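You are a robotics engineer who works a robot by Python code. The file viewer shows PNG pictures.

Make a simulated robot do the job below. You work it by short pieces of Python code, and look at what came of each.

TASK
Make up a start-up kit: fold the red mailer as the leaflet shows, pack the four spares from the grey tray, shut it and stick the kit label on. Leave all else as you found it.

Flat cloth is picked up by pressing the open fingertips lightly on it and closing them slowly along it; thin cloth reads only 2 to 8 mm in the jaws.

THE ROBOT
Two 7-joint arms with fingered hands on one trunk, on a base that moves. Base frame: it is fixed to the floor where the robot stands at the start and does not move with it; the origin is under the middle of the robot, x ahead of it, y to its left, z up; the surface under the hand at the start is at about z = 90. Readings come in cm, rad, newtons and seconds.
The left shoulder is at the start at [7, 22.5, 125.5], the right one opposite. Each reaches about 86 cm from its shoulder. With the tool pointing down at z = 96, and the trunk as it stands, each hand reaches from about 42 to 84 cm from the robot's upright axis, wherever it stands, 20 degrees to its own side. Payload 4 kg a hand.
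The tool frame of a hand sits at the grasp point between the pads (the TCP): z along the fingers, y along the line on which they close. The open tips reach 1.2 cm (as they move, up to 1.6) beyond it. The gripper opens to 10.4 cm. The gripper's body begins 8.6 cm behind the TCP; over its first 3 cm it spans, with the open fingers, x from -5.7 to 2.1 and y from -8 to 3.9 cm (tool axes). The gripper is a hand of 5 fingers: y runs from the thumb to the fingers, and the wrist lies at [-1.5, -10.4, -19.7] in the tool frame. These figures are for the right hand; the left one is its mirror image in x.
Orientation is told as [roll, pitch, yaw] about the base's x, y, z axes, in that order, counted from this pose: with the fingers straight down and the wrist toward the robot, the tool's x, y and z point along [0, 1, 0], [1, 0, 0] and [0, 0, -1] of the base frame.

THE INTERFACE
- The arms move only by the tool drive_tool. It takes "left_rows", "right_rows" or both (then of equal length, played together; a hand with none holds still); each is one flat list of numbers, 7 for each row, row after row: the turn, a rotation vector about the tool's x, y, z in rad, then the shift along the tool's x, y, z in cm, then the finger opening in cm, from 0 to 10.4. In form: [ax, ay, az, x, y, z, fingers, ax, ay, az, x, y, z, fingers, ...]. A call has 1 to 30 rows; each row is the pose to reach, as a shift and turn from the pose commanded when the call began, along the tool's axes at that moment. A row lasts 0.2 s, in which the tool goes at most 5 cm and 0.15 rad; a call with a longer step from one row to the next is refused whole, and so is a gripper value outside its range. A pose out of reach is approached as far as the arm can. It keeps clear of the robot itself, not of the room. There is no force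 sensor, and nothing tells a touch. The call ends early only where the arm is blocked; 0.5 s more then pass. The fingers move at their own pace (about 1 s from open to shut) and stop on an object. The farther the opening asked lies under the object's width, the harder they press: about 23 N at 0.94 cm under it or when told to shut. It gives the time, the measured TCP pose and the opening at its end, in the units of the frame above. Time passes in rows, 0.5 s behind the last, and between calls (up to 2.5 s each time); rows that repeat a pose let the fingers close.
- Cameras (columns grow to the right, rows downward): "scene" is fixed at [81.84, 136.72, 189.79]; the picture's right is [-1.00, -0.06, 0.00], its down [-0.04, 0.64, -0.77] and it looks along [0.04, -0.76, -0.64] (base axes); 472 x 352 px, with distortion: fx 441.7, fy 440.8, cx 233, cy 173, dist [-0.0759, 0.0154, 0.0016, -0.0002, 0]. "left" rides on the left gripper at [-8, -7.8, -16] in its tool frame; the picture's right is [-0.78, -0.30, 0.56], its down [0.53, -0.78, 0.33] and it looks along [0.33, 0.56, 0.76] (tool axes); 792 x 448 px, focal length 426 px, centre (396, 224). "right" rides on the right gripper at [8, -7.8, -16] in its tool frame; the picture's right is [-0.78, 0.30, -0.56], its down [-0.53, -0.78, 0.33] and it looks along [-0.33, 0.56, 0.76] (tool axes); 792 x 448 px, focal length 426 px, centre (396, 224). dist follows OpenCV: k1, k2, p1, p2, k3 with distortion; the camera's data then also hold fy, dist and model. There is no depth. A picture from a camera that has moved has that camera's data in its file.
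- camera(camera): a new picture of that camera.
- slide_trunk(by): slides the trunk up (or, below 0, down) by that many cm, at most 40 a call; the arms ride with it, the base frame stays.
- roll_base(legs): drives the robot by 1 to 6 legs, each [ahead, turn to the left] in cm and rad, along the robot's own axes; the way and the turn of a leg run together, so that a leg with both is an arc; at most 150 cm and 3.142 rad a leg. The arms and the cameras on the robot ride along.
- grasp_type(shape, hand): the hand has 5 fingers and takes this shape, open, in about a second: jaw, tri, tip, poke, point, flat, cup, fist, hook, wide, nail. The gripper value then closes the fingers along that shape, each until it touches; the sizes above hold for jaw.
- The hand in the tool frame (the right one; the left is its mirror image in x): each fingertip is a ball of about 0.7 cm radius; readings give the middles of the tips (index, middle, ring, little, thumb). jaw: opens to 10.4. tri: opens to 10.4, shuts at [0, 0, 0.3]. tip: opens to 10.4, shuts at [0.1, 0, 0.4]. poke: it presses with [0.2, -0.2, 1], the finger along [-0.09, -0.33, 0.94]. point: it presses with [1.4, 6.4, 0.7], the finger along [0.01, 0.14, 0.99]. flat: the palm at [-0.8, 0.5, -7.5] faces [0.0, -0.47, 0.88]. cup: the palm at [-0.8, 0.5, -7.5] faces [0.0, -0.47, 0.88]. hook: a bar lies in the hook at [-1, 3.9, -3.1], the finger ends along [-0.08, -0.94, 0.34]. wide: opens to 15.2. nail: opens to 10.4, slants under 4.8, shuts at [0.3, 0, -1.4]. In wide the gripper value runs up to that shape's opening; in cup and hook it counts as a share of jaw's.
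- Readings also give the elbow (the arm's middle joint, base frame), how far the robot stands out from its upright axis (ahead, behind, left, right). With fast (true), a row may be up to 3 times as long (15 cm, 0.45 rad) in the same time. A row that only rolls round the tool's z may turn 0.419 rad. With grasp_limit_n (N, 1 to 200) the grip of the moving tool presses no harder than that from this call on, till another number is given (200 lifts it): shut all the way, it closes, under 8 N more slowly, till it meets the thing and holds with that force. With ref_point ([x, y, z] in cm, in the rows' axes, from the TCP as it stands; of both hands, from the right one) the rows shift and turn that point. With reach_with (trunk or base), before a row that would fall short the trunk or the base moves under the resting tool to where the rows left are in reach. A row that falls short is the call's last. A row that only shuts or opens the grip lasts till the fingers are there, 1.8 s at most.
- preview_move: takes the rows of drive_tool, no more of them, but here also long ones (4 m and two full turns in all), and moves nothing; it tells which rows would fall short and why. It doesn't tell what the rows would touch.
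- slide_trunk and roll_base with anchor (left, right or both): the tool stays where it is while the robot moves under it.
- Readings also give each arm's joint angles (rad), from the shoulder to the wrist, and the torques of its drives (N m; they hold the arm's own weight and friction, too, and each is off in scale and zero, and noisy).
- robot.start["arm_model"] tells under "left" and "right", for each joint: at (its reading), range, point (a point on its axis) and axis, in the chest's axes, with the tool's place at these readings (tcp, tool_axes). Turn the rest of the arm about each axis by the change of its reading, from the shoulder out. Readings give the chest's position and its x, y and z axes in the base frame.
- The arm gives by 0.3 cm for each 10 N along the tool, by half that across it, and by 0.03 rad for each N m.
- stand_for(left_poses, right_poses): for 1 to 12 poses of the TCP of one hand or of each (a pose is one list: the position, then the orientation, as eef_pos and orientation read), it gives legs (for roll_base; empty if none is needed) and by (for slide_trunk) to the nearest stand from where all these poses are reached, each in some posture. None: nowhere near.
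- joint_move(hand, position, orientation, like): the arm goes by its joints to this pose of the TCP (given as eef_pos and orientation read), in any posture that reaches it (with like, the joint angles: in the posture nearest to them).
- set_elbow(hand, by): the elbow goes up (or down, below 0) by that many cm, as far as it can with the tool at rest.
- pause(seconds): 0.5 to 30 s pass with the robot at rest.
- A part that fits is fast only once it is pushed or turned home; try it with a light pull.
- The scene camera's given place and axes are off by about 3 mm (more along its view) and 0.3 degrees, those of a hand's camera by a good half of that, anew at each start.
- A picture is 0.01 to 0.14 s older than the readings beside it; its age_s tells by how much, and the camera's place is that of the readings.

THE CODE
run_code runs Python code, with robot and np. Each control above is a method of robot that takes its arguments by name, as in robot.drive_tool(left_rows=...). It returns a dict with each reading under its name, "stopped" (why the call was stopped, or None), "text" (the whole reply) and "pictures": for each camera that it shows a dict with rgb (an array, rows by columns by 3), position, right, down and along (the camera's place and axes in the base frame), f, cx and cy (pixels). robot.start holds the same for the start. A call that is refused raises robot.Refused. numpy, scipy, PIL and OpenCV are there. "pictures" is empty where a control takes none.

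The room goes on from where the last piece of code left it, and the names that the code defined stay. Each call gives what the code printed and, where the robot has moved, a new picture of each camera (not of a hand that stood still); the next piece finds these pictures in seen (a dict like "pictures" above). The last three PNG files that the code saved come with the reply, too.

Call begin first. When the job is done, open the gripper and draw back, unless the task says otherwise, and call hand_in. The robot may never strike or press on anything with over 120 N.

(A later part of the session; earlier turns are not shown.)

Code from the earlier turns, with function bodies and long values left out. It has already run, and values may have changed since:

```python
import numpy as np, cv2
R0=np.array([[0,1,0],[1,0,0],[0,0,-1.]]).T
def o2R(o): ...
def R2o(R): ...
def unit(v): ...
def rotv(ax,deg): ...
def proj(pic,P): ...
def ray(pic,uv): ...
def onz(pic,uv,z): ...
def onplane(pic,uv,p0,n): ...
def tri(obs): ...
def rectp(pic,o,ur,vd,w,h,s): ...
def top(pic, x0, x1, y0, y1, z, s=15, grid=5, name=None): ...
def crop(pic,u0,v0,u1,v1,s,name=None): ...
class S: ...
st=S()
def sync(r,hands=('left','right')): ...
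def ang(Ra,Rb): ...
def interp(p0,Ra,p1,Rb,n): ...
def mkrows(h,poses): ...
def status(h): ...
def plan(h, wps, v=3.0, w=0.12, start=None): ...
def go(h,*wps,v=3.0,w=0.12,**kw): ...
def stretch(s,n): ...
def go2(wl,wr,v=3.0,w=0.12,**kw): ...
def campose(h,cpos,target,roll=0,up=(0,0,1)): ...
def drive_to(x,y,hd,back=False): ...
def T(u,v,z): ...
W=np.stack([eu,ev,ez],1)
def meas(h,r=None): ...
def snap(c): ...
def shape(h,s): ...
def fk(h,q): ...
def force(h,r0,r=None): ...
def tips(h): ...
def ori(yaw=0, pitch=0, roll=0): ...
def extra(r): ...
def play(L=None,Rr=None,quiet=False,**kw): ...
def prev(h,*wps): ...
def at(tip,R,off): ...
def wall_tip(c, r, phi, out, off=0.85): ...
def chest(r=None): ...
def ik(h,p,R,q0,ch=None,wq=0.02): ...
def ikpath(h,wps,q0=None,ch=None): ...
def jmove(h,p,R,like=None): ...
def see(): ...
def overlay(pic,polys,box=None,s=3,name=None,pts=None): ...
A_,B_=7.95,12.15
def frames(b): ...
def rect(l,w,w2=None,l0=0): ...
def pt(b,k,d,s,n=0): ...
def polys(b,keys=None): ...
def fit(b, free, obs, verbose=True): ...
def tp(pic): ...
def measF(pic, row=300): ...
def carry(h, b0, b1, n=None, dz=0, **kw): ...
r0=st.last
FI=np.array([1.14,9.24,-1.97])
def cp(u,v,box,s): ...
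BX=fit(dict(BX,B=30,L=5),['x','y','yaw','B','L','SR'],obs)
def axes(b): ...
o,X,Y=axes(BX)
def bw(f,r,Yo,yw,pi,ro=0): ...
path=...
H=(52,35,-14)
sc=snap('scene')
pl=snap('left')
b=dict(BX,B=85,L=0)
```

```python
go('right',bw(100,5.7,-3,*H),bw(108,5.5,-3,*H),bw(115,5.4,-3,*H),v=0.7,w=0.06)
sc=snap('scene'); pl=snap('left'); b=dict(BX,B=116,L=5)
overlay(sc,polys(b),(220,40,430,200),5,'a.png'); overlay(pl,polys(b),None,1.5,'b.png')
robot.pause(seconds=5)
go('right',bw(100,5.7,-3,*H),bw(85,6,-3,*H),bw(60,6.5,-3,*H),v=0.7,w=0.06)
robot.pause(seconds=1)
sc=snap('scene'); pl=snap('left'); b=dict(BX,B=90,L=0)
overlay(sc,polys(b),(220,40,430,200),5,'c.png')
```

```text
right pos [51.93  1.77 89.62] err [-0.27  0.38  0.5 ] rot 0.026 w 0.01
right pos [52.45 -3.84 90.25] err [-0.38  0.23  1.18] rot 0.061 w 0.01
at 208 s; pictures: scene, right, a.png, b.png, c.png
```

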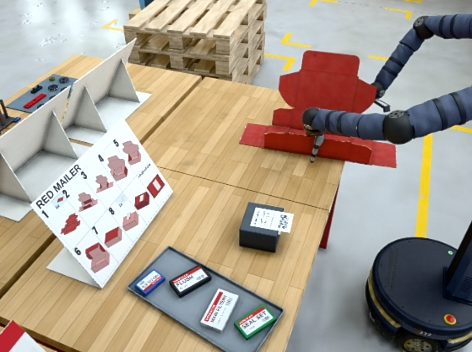

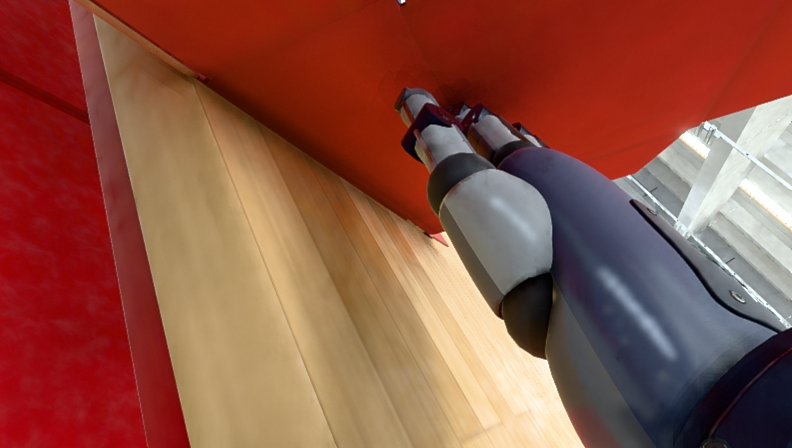

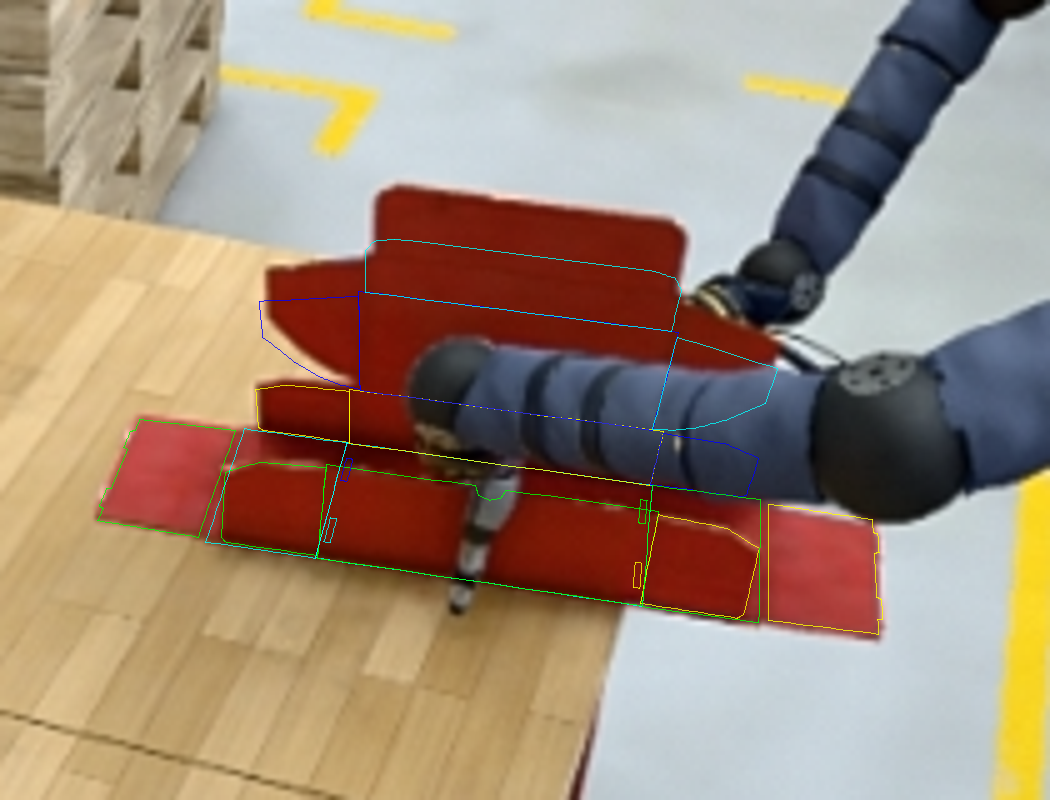

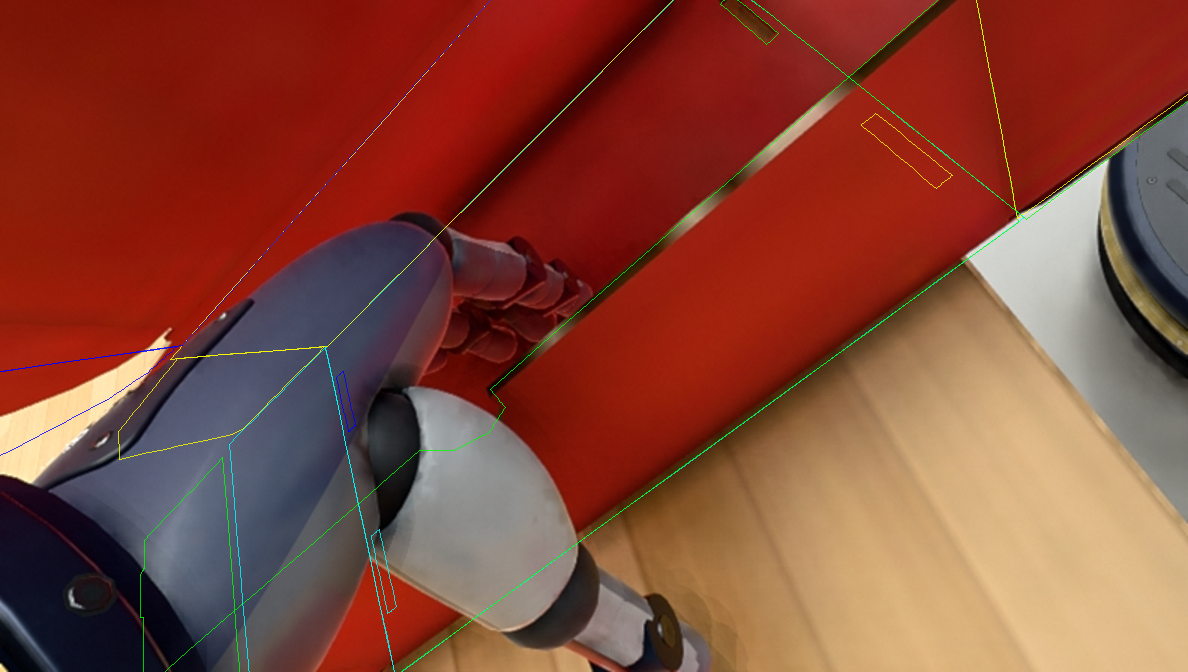

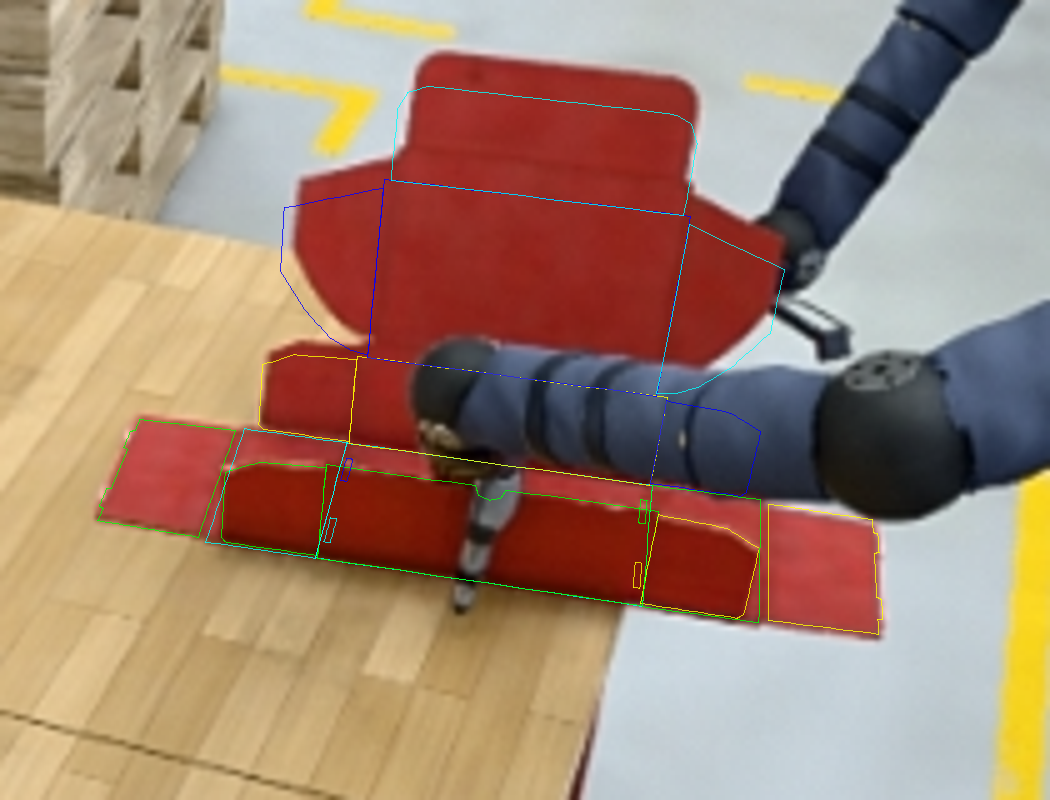

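```python
r=robot.pause(seconds=0.5); st.last=r
print(status('right'),r['right_joint angles'],r['right_joint torques'],np.round(tips('right'),1),status('left'))
bx=(220,40)
obs=[(sc,cp(300,178,bx,5),'DL',7.3,12.1),(sc,cp(783,237,bx,5),'DR',7.3,12.1),(sc,cp(550,60,bx,5),'T',(7.7,-5),(7.7,5)),(sc,cp(268,350,bx,5),'BL',7.4,6.3),(sc,cp(550,160,bx,5),'T',(0,-5),(0,5))]
b=fit(dict(BX,B=70,L=0),['B','L'],obs)
V=see(); overlay(V['right'],polys(b),None,1.5,'a.png'); overlay(pl,polys(b),None,1.5,'b.png')
```

```text
right pos [52.49 -3.88 90.15] err [-0.35  0.19  1.08] rot 0.059 w 0.00 [1.166, 0.71, -2.183, 1.395, -1.731, -0.646, 2.831] [10.78, 0.29, 0.96, 0.25, -0.01, 2.3, -0.55] [[53.8  2.7 97.6]
 [56.1  2.2 98.3]
 [57.4  0.2 98.7]
 [57.6 -3.2 98.7]
 [49.   0.8 96.2]] left pos [55.52 21.74 91.63] err [ 0.02 -0.06  0.93] rot 0.021 w 9.52
{'B': 64.99, 'L': 1.39} res [ 0.2  0.3 -0.7  0.1  0.4  0.   0.8  1. ]
at 210 s; pictures: scene, right, a.png, b.png
```

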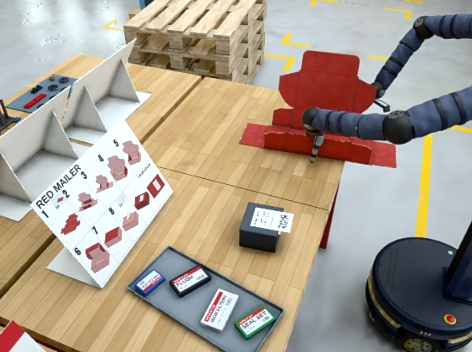

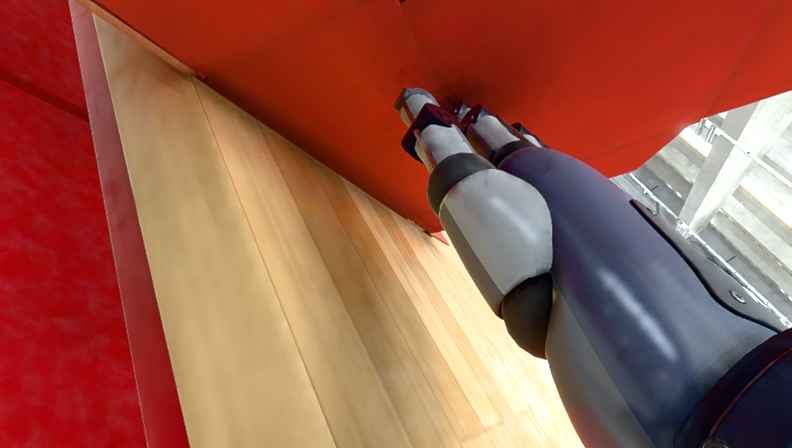

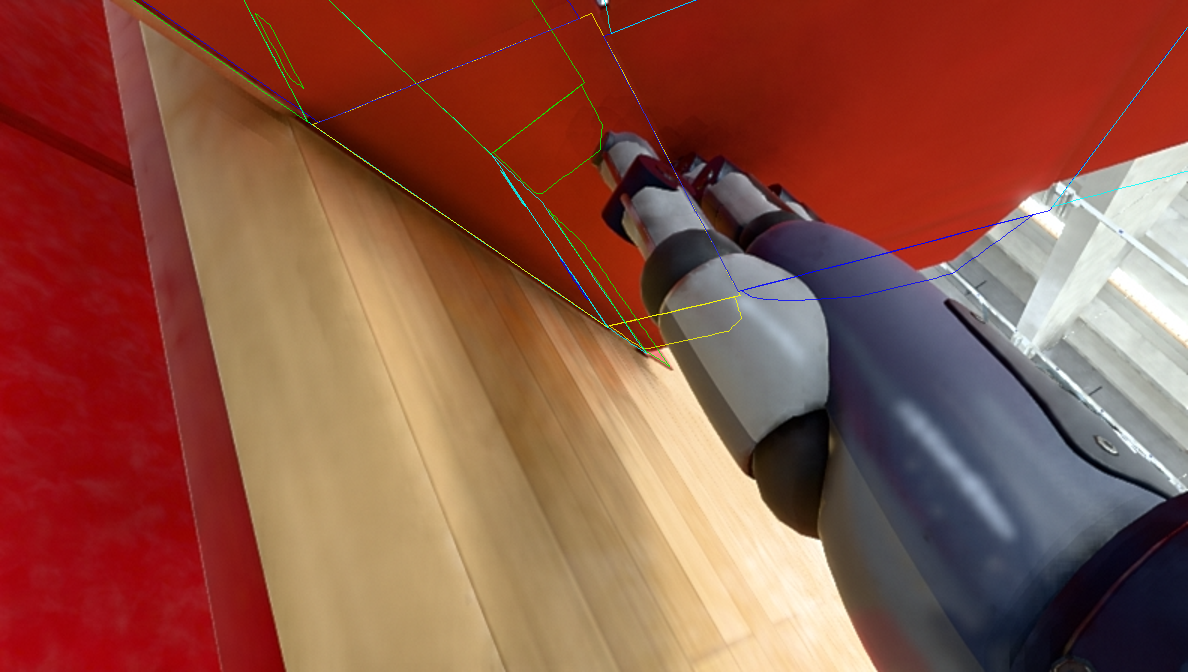

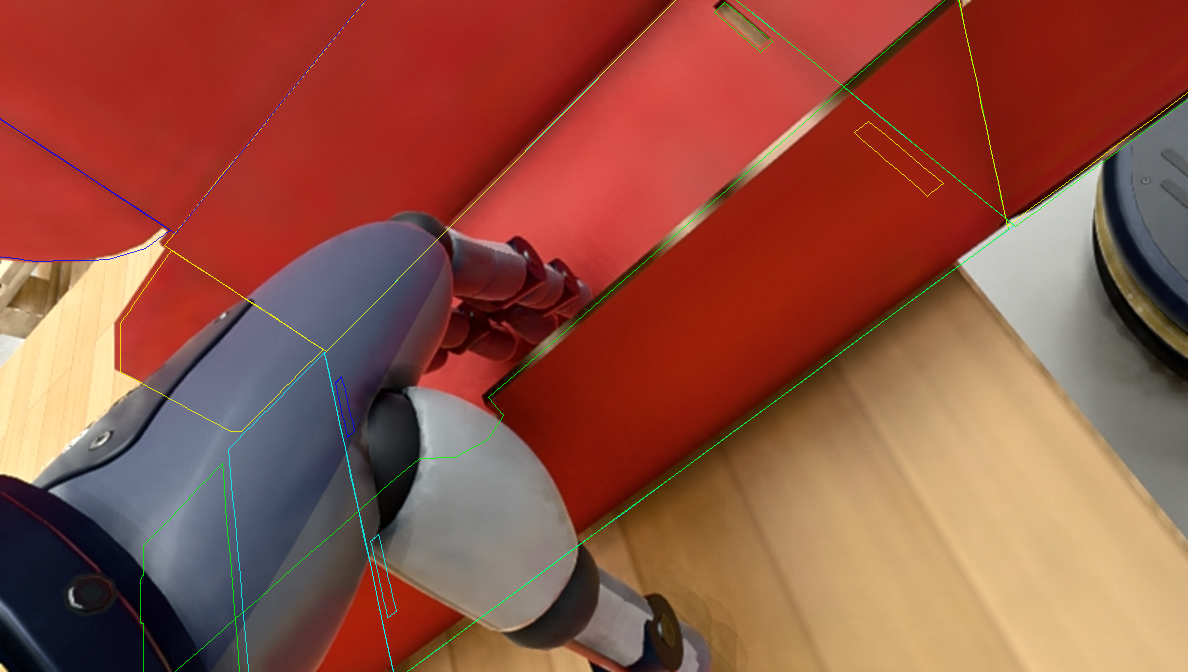

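```python
R1=ori(35,35)
go('right',(at([50,-4,96.5],R1,FI),R1),v=1,w=0.06); print(st.last['right_joint angles'],st.last['right_joint torques'])
R2=ori(15,25)
go('right',(at([42,-14,97],R2,FI),R2),(at([38,-22,102],R2,FI),R2),v=2); print(st.last['right_joint angles'],st.last['right_joint torques'])
```

```text
right pos [45.23 -8.55 89.59] err [-0.15  0.08  0.  ] rot 0.011 w 9.59
[1.037, 0.941, -2.105, 1.703, -1.339, -0.688, 2.562] [13.0, 3.16, 4.87, 2.97, -0.35, -1.17, 0.05]
right pos [ 31.05 -25.04  96.26] err [ 0.04  0.01 -0.05] rot 0.010 w 9.59
[0.981, 1.625, -2.117, 2.182, -1.222, -0.653, 2.377] [5.0, 7.17, 3.85, 3.97, -0.32, -0.83, -0.05]
at 218 s; pictures: scene, right
```

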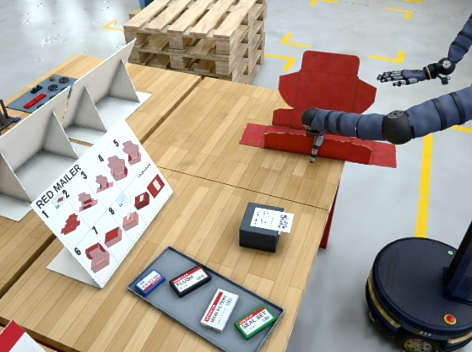

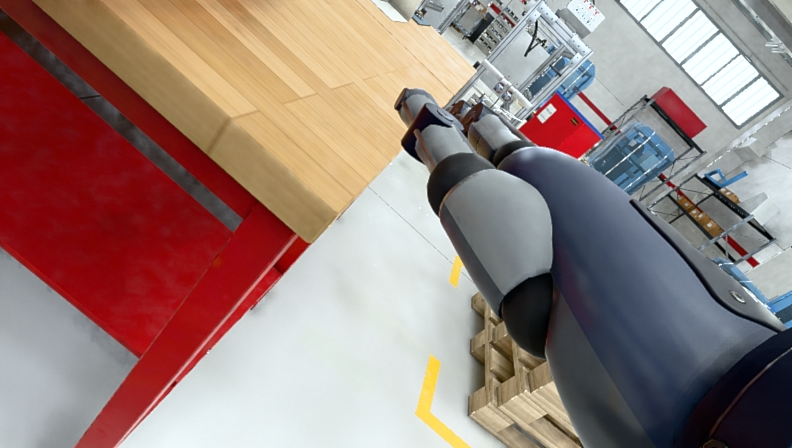

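```python
R3=ori(60,38); p3=np.array([44,-30,104.])
q,e,a,el=ik('right',p3,R3,np.array([0.3,0.9,-0.8,1.7,-0.55,0.5,1.25])); print(q,e,a,el)
go('right',([40,-32,106],ori(20,20)))
jmove('right',p3,R3,q)
shape('right','point'); go('right',(None,None,0,3)); print(st.last['right_fingertips'])
PI=np.array(st.last['right_fingertips'][0])
def bw(f,r,Yo,yw=70,pi=38,ro=0):
    R=rotv([0,0,1],yw)@rotv([1,0,0],ro)@rotv([0,1,0],-pi)@R0; return (at(wall_tip(o+A_*X+Yo*Y,r,f,X),R,PI),R)
R4=ori(70,38)
path=[(at([53,-6,96],R4,PI),R4),bw(60,5.8,-1.5),bw(90,5.8,-1.5),bw(128,5.8,-1.5)]
print(prev('right',*path)); ikpath('right',path)
```

```text
[ 0.26909261  1.28993753 -0.63890931  1.33104016 -0.28145212  1.06289523
  1.25114652] 0.00033110381438603497 1.1851910863654344e-05 [  6.97158813 -44.2920962  125.59617596]
right pos [ 40.03 -31.86 106.2 ] err [0.03 0.14 0.2 ] rot 0.007 w 9.59
None [] right pos [ 43.93 -30.1  103.9 ] err [-0.07 -0.1  -0.1 ] rot 0.002 w 9.59 [0.288, 1.306, -0.681, 1.337, -0.253, 1.058, 1.23]
right pos [ 43.96 -30.06 103.95] err [-0.04 -0.06 -0.05] rot 0.003 w 9.58
[[1.4, 6.26, -0.06], [-1.04, -0.77, -5.7], [-2.39, -0.86, -6.29], [-3.75, -0.92, -6.68], [1.84, 3.06, -2.74]]
every row is in reach
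[ 0.64  0.71 -0.96  0.96 -0.57  1.01  1.23] 0.0 0.0 elbow [ 19. -33. 115.]
[ 0.71  0.52 -1.02  0.88 -0.62  0.89  1.25] 0.0 0.0 elbow [ 23. -28. 113.]
[ 0.71  0.52 -1.04  0.99 -0.64  0.8   1.31] 0.0 0.0 elbow [ 23. -28. 114.]
[ 0.71  0.47 -1.07  1.   -0.66  0.73  1.32] 0.0 0.0 elbow [ 23. -26. 113.]
at 226 s; pictures: scene, right
```

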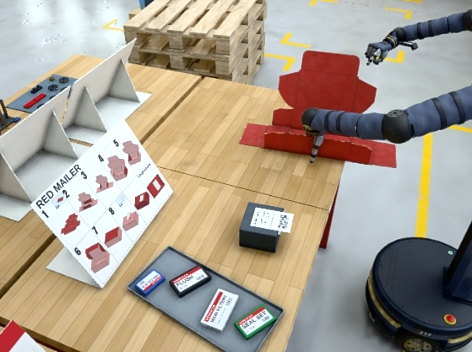

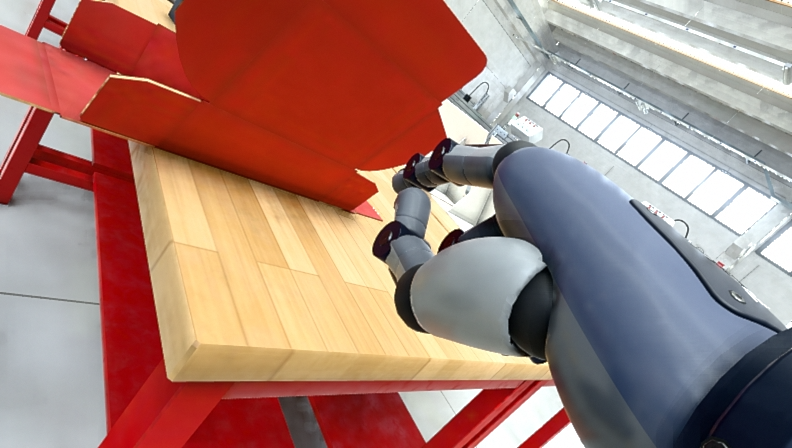

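```python
go('right',(at([50,-14,98],R4,PI),R4),(at([54,-3,95.5],R4,PI),R4),v=2)
go('right',*[bw(f,5.8,-1.5) for f in range(60,127,6)],v=0.7); print(st.last['right_joint torques'],status('left'))
sc=snap('scene'); pl=snap('left'); b=dict(BX,B=122,L=5)
overlay(sc,polys(b),(220,40,430,200),5,'a.png')
robot.pause(seconds=6)
go('right',*[bw(f,5.8,-1.5) for f in range(120,53,-6)],v=0.7); print(st.last['right_joint torques'])
robot.pause(seconds=1)
sc=snap('scene'); pl=snap('left'); b=dict(BX,B=90,L=0)
overlay(sc,polys(b),(220,40,430,200),5,'b.png'); overlay(pl,polys(b),None,1.5,'c.png')
```

```text
right pos [53.62 -8.15 91.6 ] err [-0.02 -0.07  0.  ] rot 0.007 w 9.58
right pos [55.03  4.46 91.59] err [ 0.06 -0.02 -0.  ] rot 0.009 w 0.00
[16.39, 0.96, 3.85, 5.87, 0.65, 0.4, 0.01] left pos [55.68 21.78 91.48] err [ 0.18 -0.02  0.78] rot 0.023 w 9.49
right pos [55.82 -2.3  90.7 ] err [ 0.07 -0.01  0.11] rot 0.003 w 9.59
[16.96, 2.87, 5.09, 4.67, 1.02, 0.27, -0.02]
at 247 s; pictures: scene, right, a.png, b.png, c.png
```

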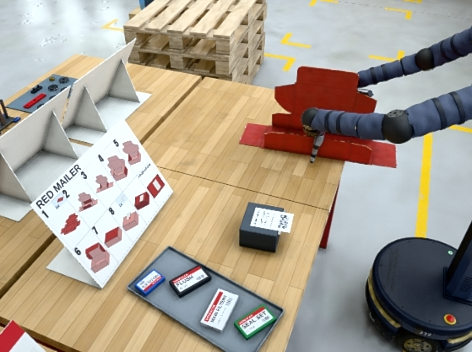

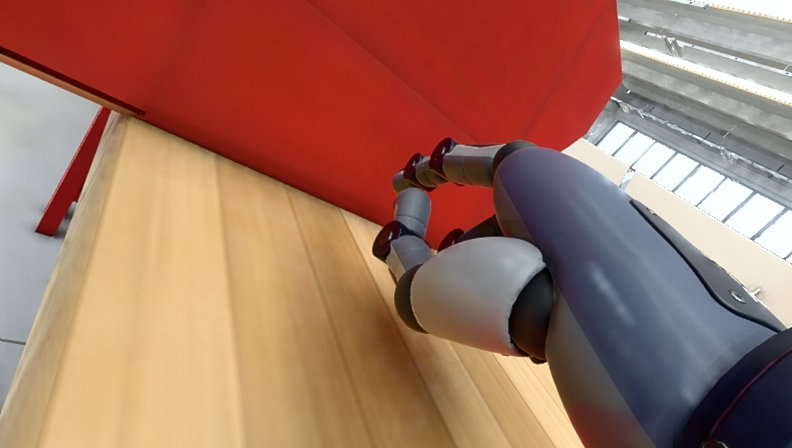

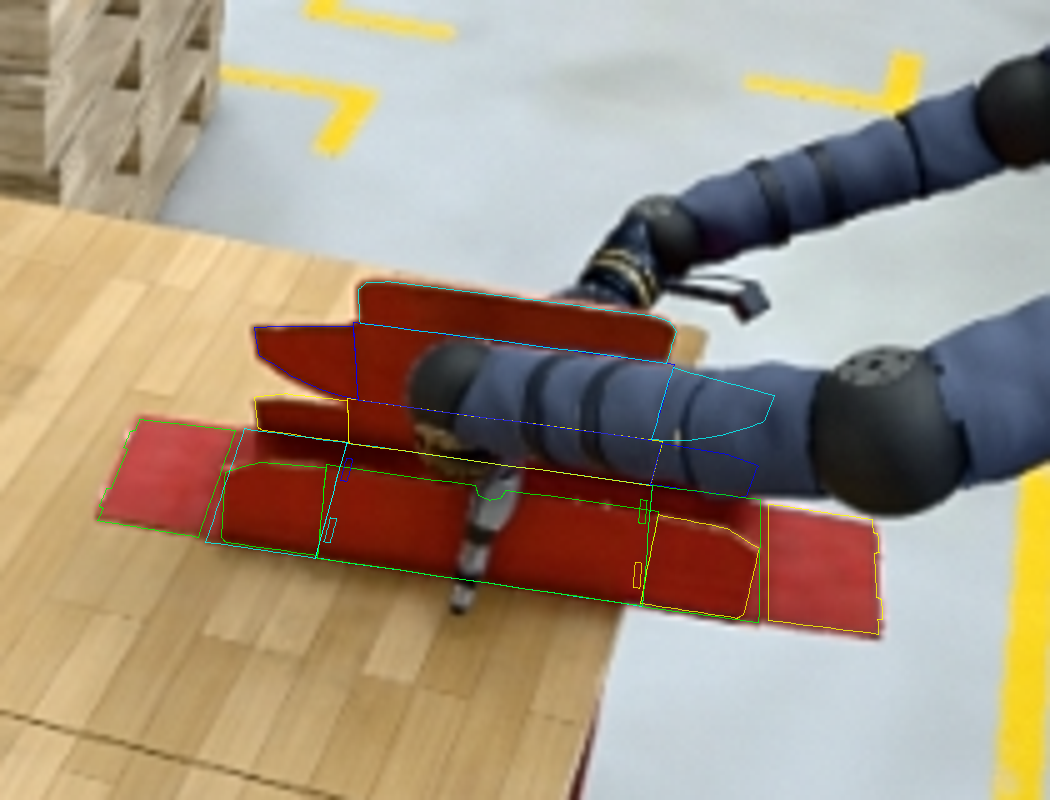

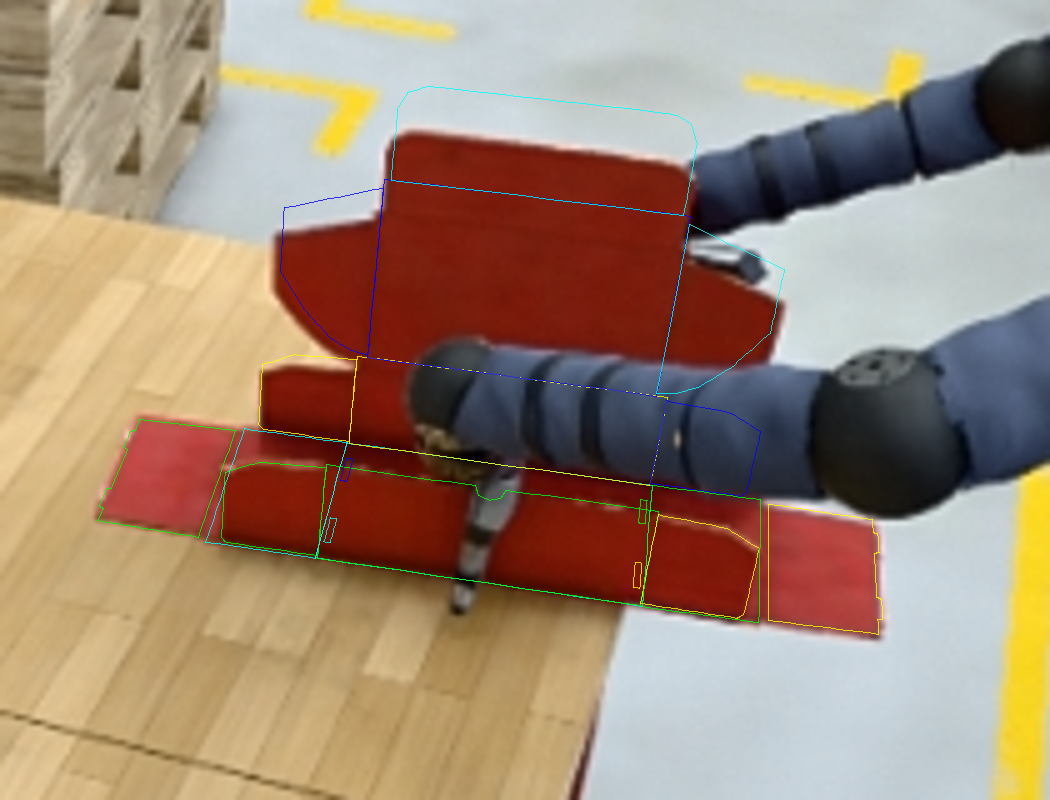

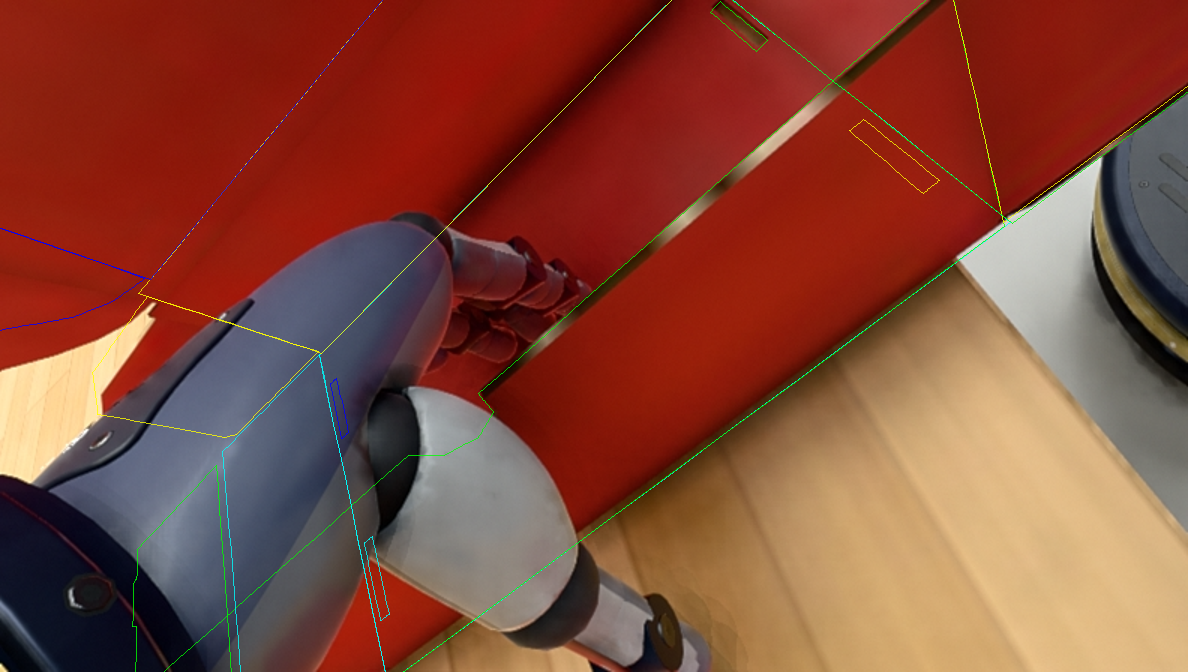

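```python
bx=(220,40)
obs=[(sc,cp(274,235,bx,5),'DL',7.3,12.1),(sc,cp(784,302,bx,5),'DR',7.3,12.1),(sc,cp(550,145,bx,5),'T',(7.7,-5),(7.7,5)),(pl,(154/1.5,303/1.5),'L',0,11.15),(sc,cp(376,213,bx,5),'L',15.4,11.15)]
BX=fit(dict(BX,B=98,L=2),['B','L'],obs)
go('right',(at([52,-12,98],R4,PI),R4),(at([50,-20,112],ori(70,15),PI),ori(70,15)))
shape('right','jaw')
R5=ori(85,0); JM=np.array([-1.1,5.9,0.4])
def tk(B,L,T,d=4.3,n=0.8): return (at(pt(dict(BX,B=B,L=L,T=T),'T',d,0,n),R5,JM),R5)
p0=tk(BX['B'],BX['L'],0,n=2.5)[0]; print(p0)
path=[([50,-20,127],R5),(p0+[0,0,9],R5),(p0,R5),tk(85,-10,-2),tk(70,-20,-4),tk(60,-25,-5)]
print([np.round(p[0],1) for p in path]); print(prev('right',*path))
```

```text
{'B': 99.32, 'L': 2.58} res [ 0.3  0.2 -0.1 -0.5  0.2 -0.9  0.2 -0.1 -0. ]
right pos [ 49.16 -26.18 110.33] err [-0.09 -0.03  0.01] rot 0.006 w 9.59
[ 54.62585343   9.02531925 117.70278668]
[array([ 50, -20, 127]), array([ 54.6,   9. , 126.7]), array([ 54.6,   9. , 117.7]), array([ 56.1,  -3.9, 118.2]), array([ 57.3, -13.8, 114. ]), array([ 57.8, -18.7, 109.6])]
every row is in reach
at 253 s; pictures: scene, right
```

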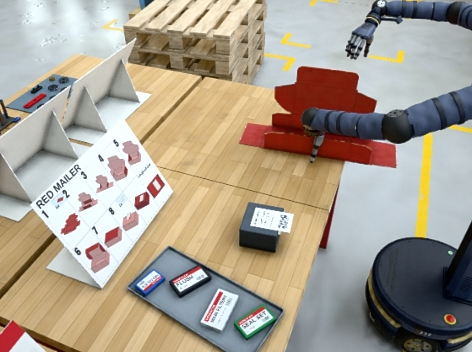

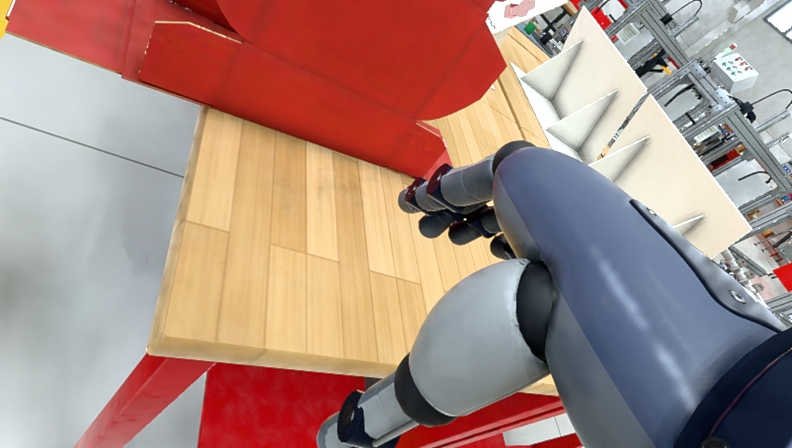

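```python
go('right',*path[:2]); go('right',path[2],v=2)
arc=[tk(99,2,0),tk(92,-4,-1),tk(85,-10,-2),tk(77,-15,-3),tk(70,-20,-4),tk(65,-23,-5),tk(61,-25,-5)]
go('right',*arc,v=1.5)
sc1=snap('scene'); pl1=snap('left'); b=dict(BX,B=61,L=-25,T=-5)
overlay(sc1,polys(b),(220,30,430,200),5,'a.png')
robot.pause(seconds=3)
go('right',*arc[::-1],path[2],v=1.5); go('right',path[1])
sc=snap('scene'); pl=snap('left'); b=dict(BX,B=87,L=0)
overlay(sc,polys(b),(220,40,430,200),5,'b.png'); overlay(pl,polys(b),None,1.5,'c.png')
```

```text
right pos [ 54.64   9.03 126.65] err [ 0.01  0.   -0.05] rot 0.004 w 9.66
right pos [ 54.6    8.96 117.51] err [-0.02 -0.06 -0.19] rot 0.004 w 9.66
right pos [ 57.74 -18.34 109.94] err [-0.05 -0.   -0.03] rot 0.004 w 9.59
right pos [ 54.59   9.07 117.7 ] err [-0.03  0.04 -0.  ] rot 0.004 w 9.57
right pos [ 54.6    9.16 126.73] err [-0.03  0.13  0.03] rot 0.004 w 9.57
at 275 s; pictures: scene, right, a.png, b.png, c.png
```

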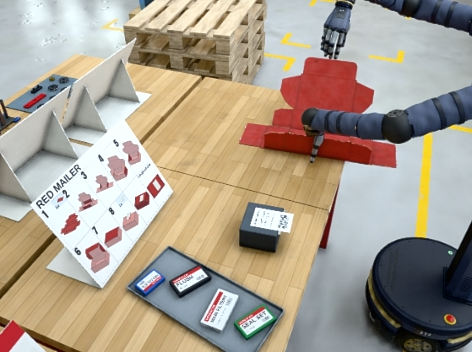

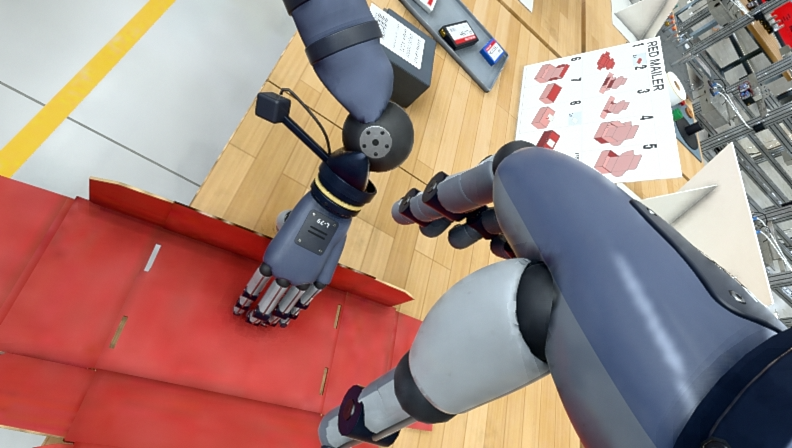

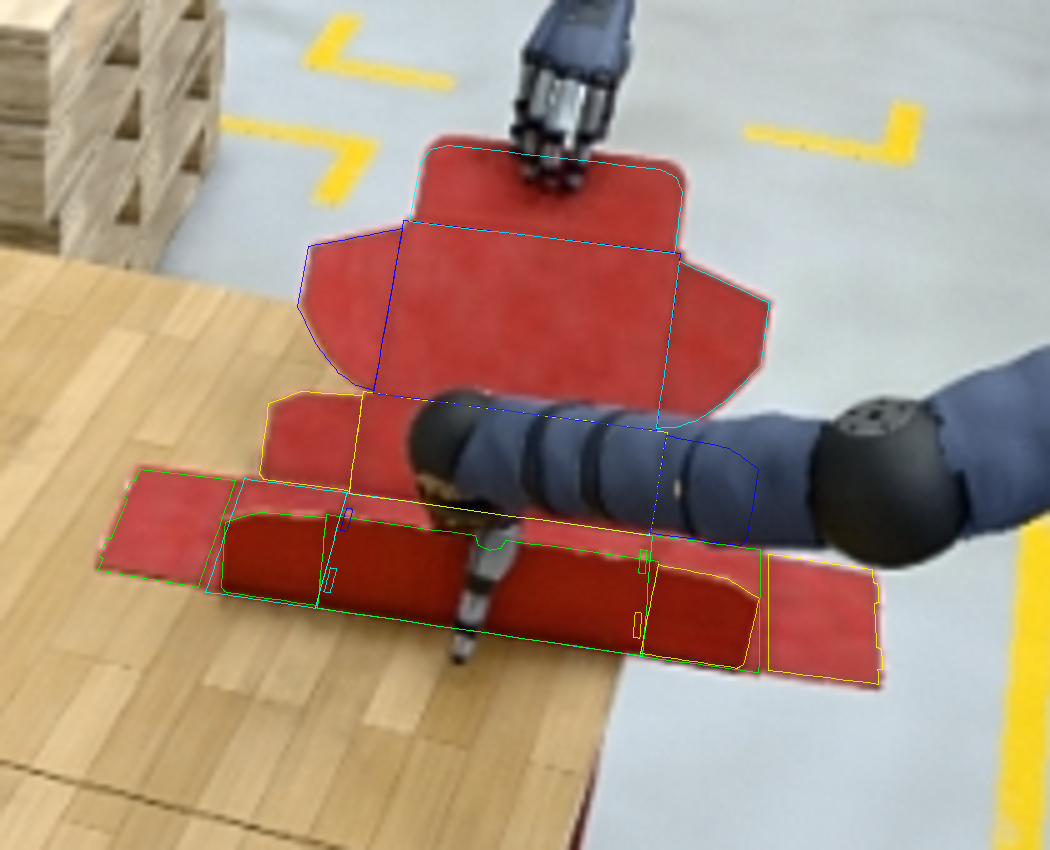

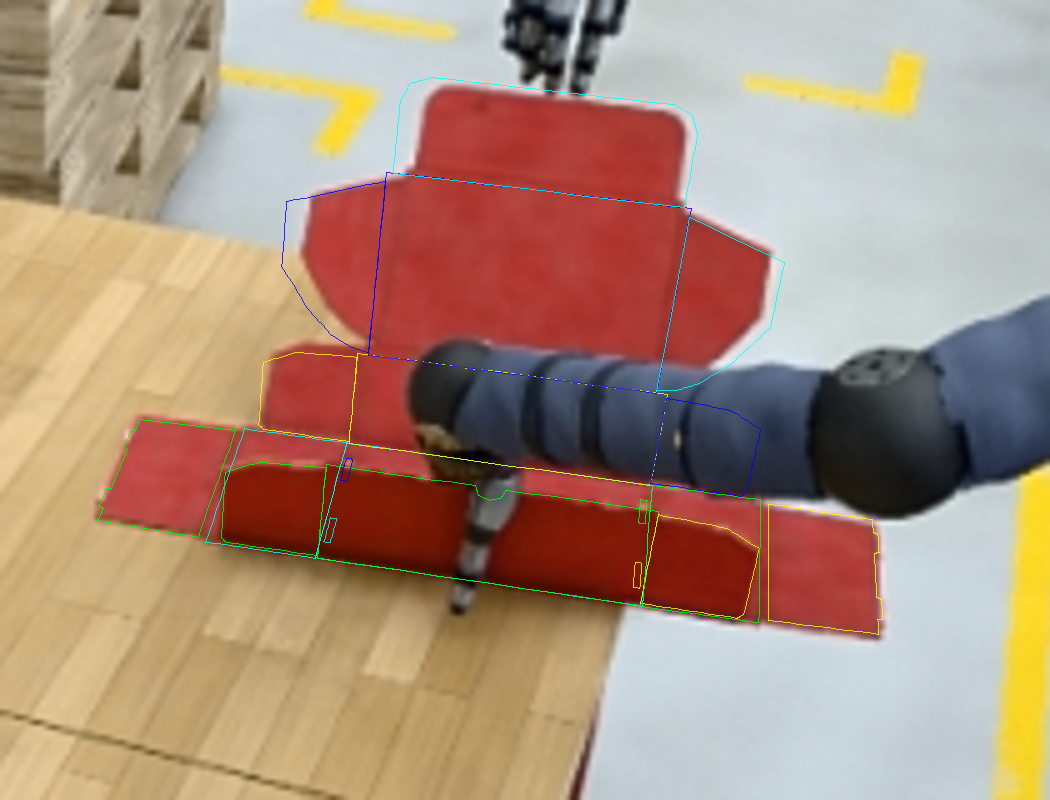

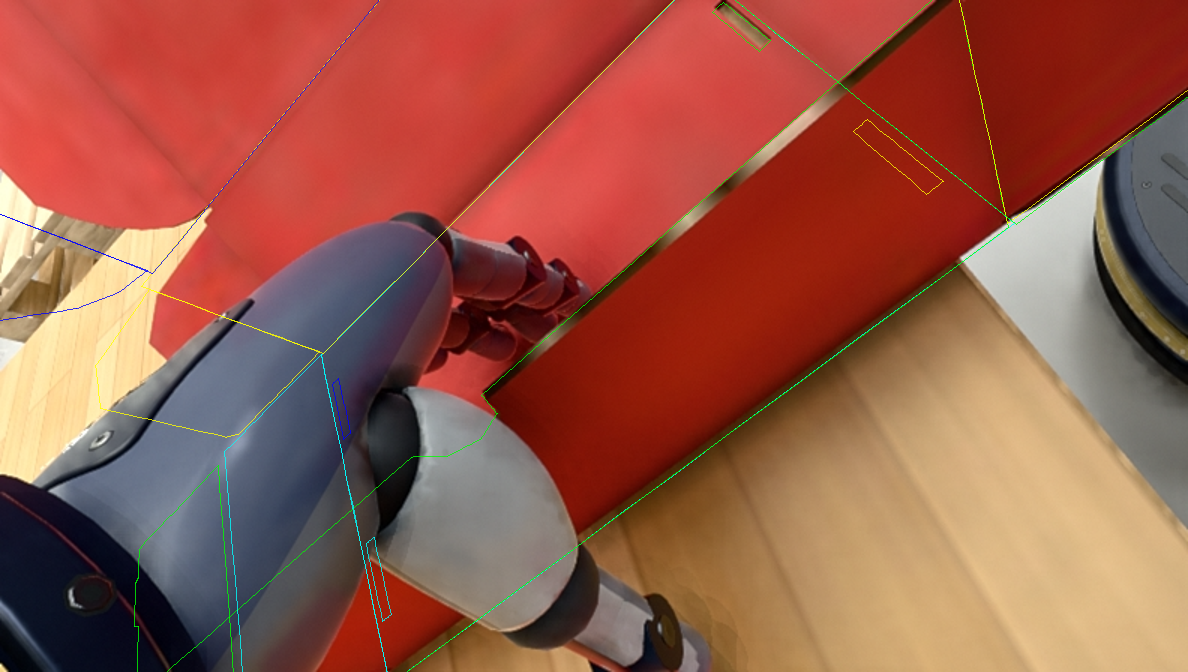

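```python
go('right',([50,-26,124],R5),([46,-34,108],ori(70,30)))
shape('right','point')
go('right',(at([48,-22,96],R4,PI),R4),(at([52,-10,94.8],R4,PI),R4),v=2)
go('right',(at([55,0,94.8],R4,PI),R4),*[bw(f,5.6,-1.5) for f in range(62,117,6)],v=0.8); print(st.last['right_joint torques'],status('left'))
sc=snap('scene'); b=dict(BX,B=113,L=3)
overlay(sc,polys(b),(220,40,430,200),5,'a.png')
robot.pause(seconds=6)
go('right',*[bw(f,5.6,-1.5) for f in range(110,60,-6)],v=0.7); print(st.last['right_joint torques'])
robot.pause(seconds=1)
sc=snap('scene'); pl=snap('left'); b=dict(BX,B=90,L=0)
overlay(sc,polys(b),(220,40,430,200),5,'b.png'); overlay(pl,polys(b),None,1.5,'c.png')
```

```text
right pos [ 45.97 -33.96 108.  ] err [-0.03  0.04  0.  ] rot 0.005 w 9.57
right pos [ 51.77 -15.08  90.79] err [ 0.12  0.   -0.11] rot 0.003 w 9.61
right pos [55.27  3.41 91.96] err [ 0.18 -0.04  0.16] rot 0.008 w 0.00
[16.97, -0.23, 4.61, 5.57, 0.9, 0.64, -0.03] left pos [55.56 21.63 91.59] err [ 0.06 -0.17  0.89] rot 0.025 w 9.50
right pos [55.64 -1.63 90.96] err [-0.03 -0.04  0.02] rot 0.002 w 9.61
[16.87, 3.92, 5.11, 4.36, 0.91, 0.34, 0.05]
at 303 s; pictures: scene, right, a.png, b.png, c.png
```

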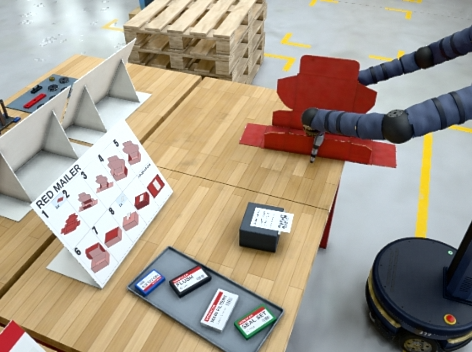

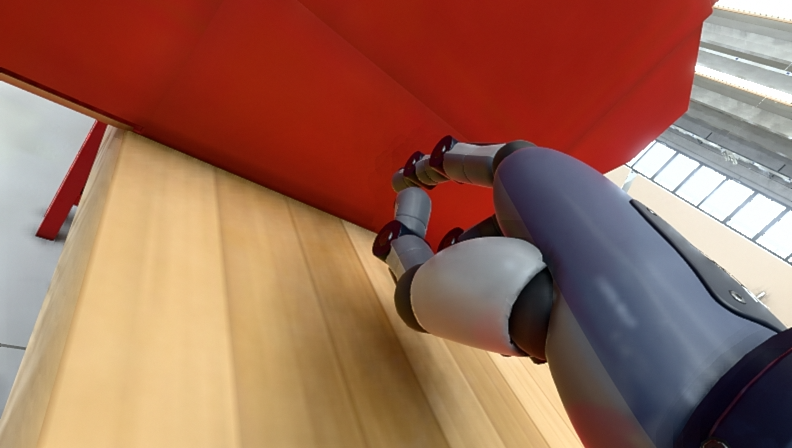

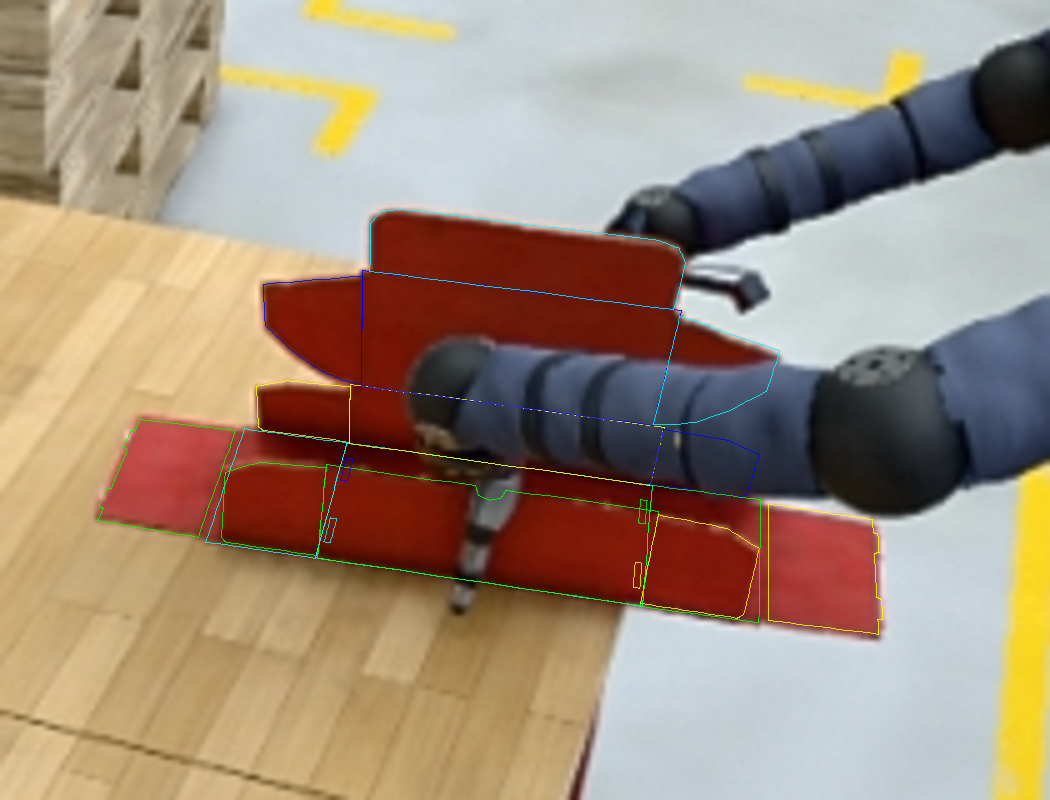

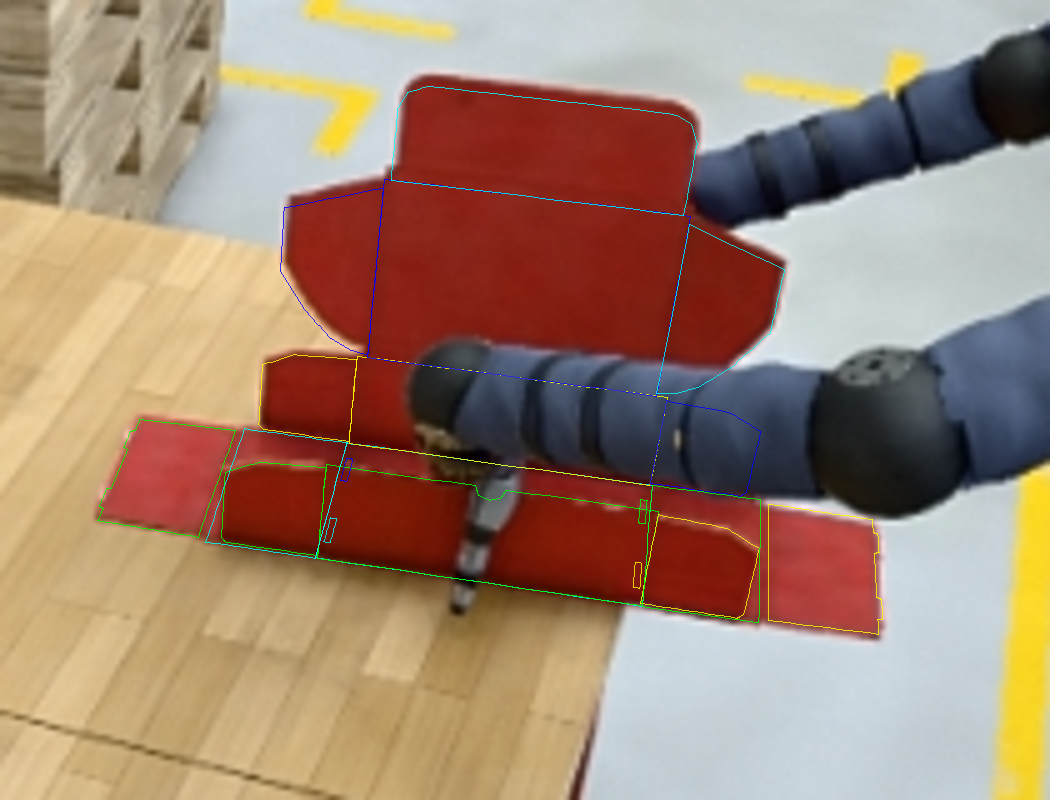

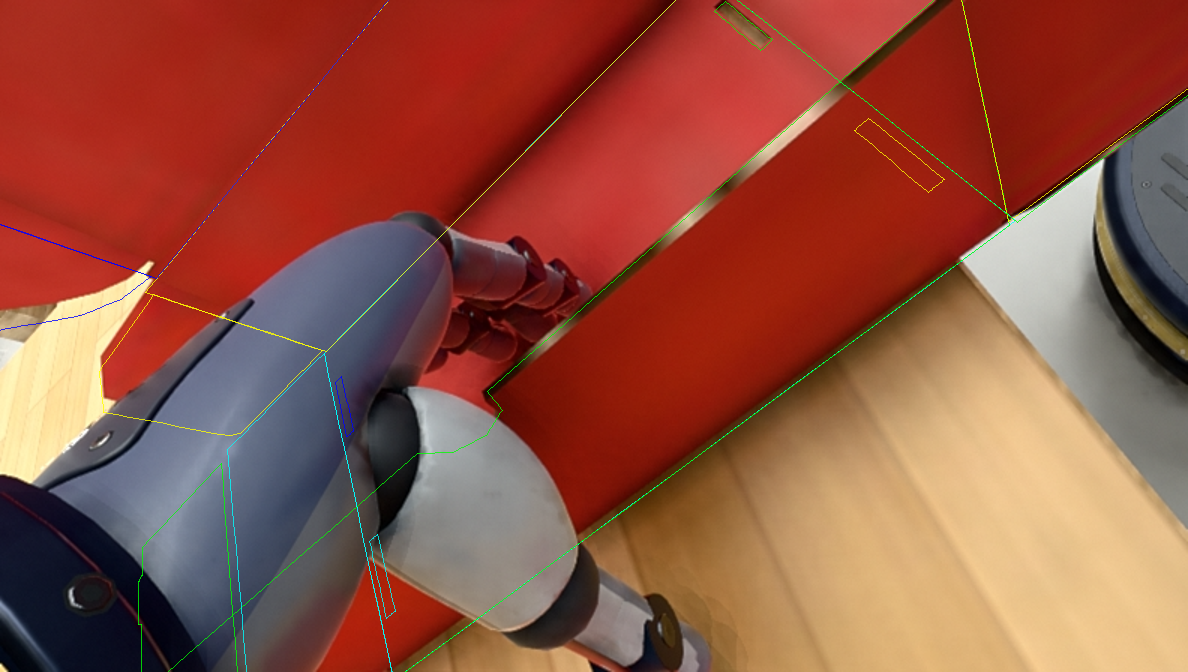

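```python
obs=[(sc,cp(289,196,bx,5),'DL',7.3,12.1),(sc,cp(786,259,bx,5),'DR',7.3,12.1),(sc,cp(550,85,bx,5),'T',(7.7,-5),(7.7,5)),(pl,(153/1.5,263/1.5),'L',0,11.15),(sc,cp(387,168,bx,5),'L',15.4,11.15)]
BX=fit(dict(BX,B=85,L=0),['B','L'],obs)
def ear(k,a,yw,pi=35,r=5.5,h=3.5,off=0.85,tip=None,b=None):
    b=dict(b or BX); b[k]=a; b[k[0]]=90; R=ori(yw,pi)
    return (at(pt(b,k,r,h,-off),R,PI if tip is None else tip),R)
pre=ear('BR',-25,45)
arc=[ear('BR',a,np.interp(a,[0,70,118],[45,0,-18])) for a in range(-10,120,8)]+[ear('BR',119,-18)]
path=[(at([50,-6,96],R4,PI),R4),(at([42,-4,95],ori(50,35),PI),ori(50,35)),pre]
print(prev('right',*path,*arc[::2]))
ikpath('right',path+arc[::3])
```

```text
{'B': 83.75, 'L': 1.52} res [-0.1  0.3 -0.4 -0.2  0.   2.6  0.5  0.2 -0.1]
every row is in reach
[ 0.57  0.8  -0.97  1.12 -0.53  0.94  1.21] 0.0 0.0 elbow [ 17. -35. 115.]
[ 0.01  0.98 -0.71  1.76 -0.44  0.28  1.11] 0.0 0.0 elbow [  5. -39. 116.]
[-0.03  0.84 -0.76  1.86 -0.49  0.03  1.06] 0.0 0.0 elbow [  4. -37. 112.]
[-0.04  0.82 -0.77  1.88 -0.5   0.    1.05] 0.0 0.0 elbow [  3. -36. 112.]
[-0.18  0.67 -0.7   1.95 -0.6  -0.2   1.02] 0.0 0.0 elbow [ -0. -32. 109.]
[-0.31  0.39 -0.66  1.97 -0.9  -0.43  1.07] 0.0 0.0 elbow [ -5. -24. 105.]
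[-0.28  0.19 -0.78  1.87 -1.2  -0.75  1.26] 0.0 0.0 elbow [ -5. -18. 103.]
[-0.14  0.09 -0.92  1.73 -1.26 -1.05  1.38] 0.0 0.0 elbow [ -0. -14. 102.]
[ 0.01  0.01 -1.01  1.58 -1.23 -1.29  1.47] 0.0 0.0 elbow [  4. -11. 102.]
at 305 s; pictures: scene
```

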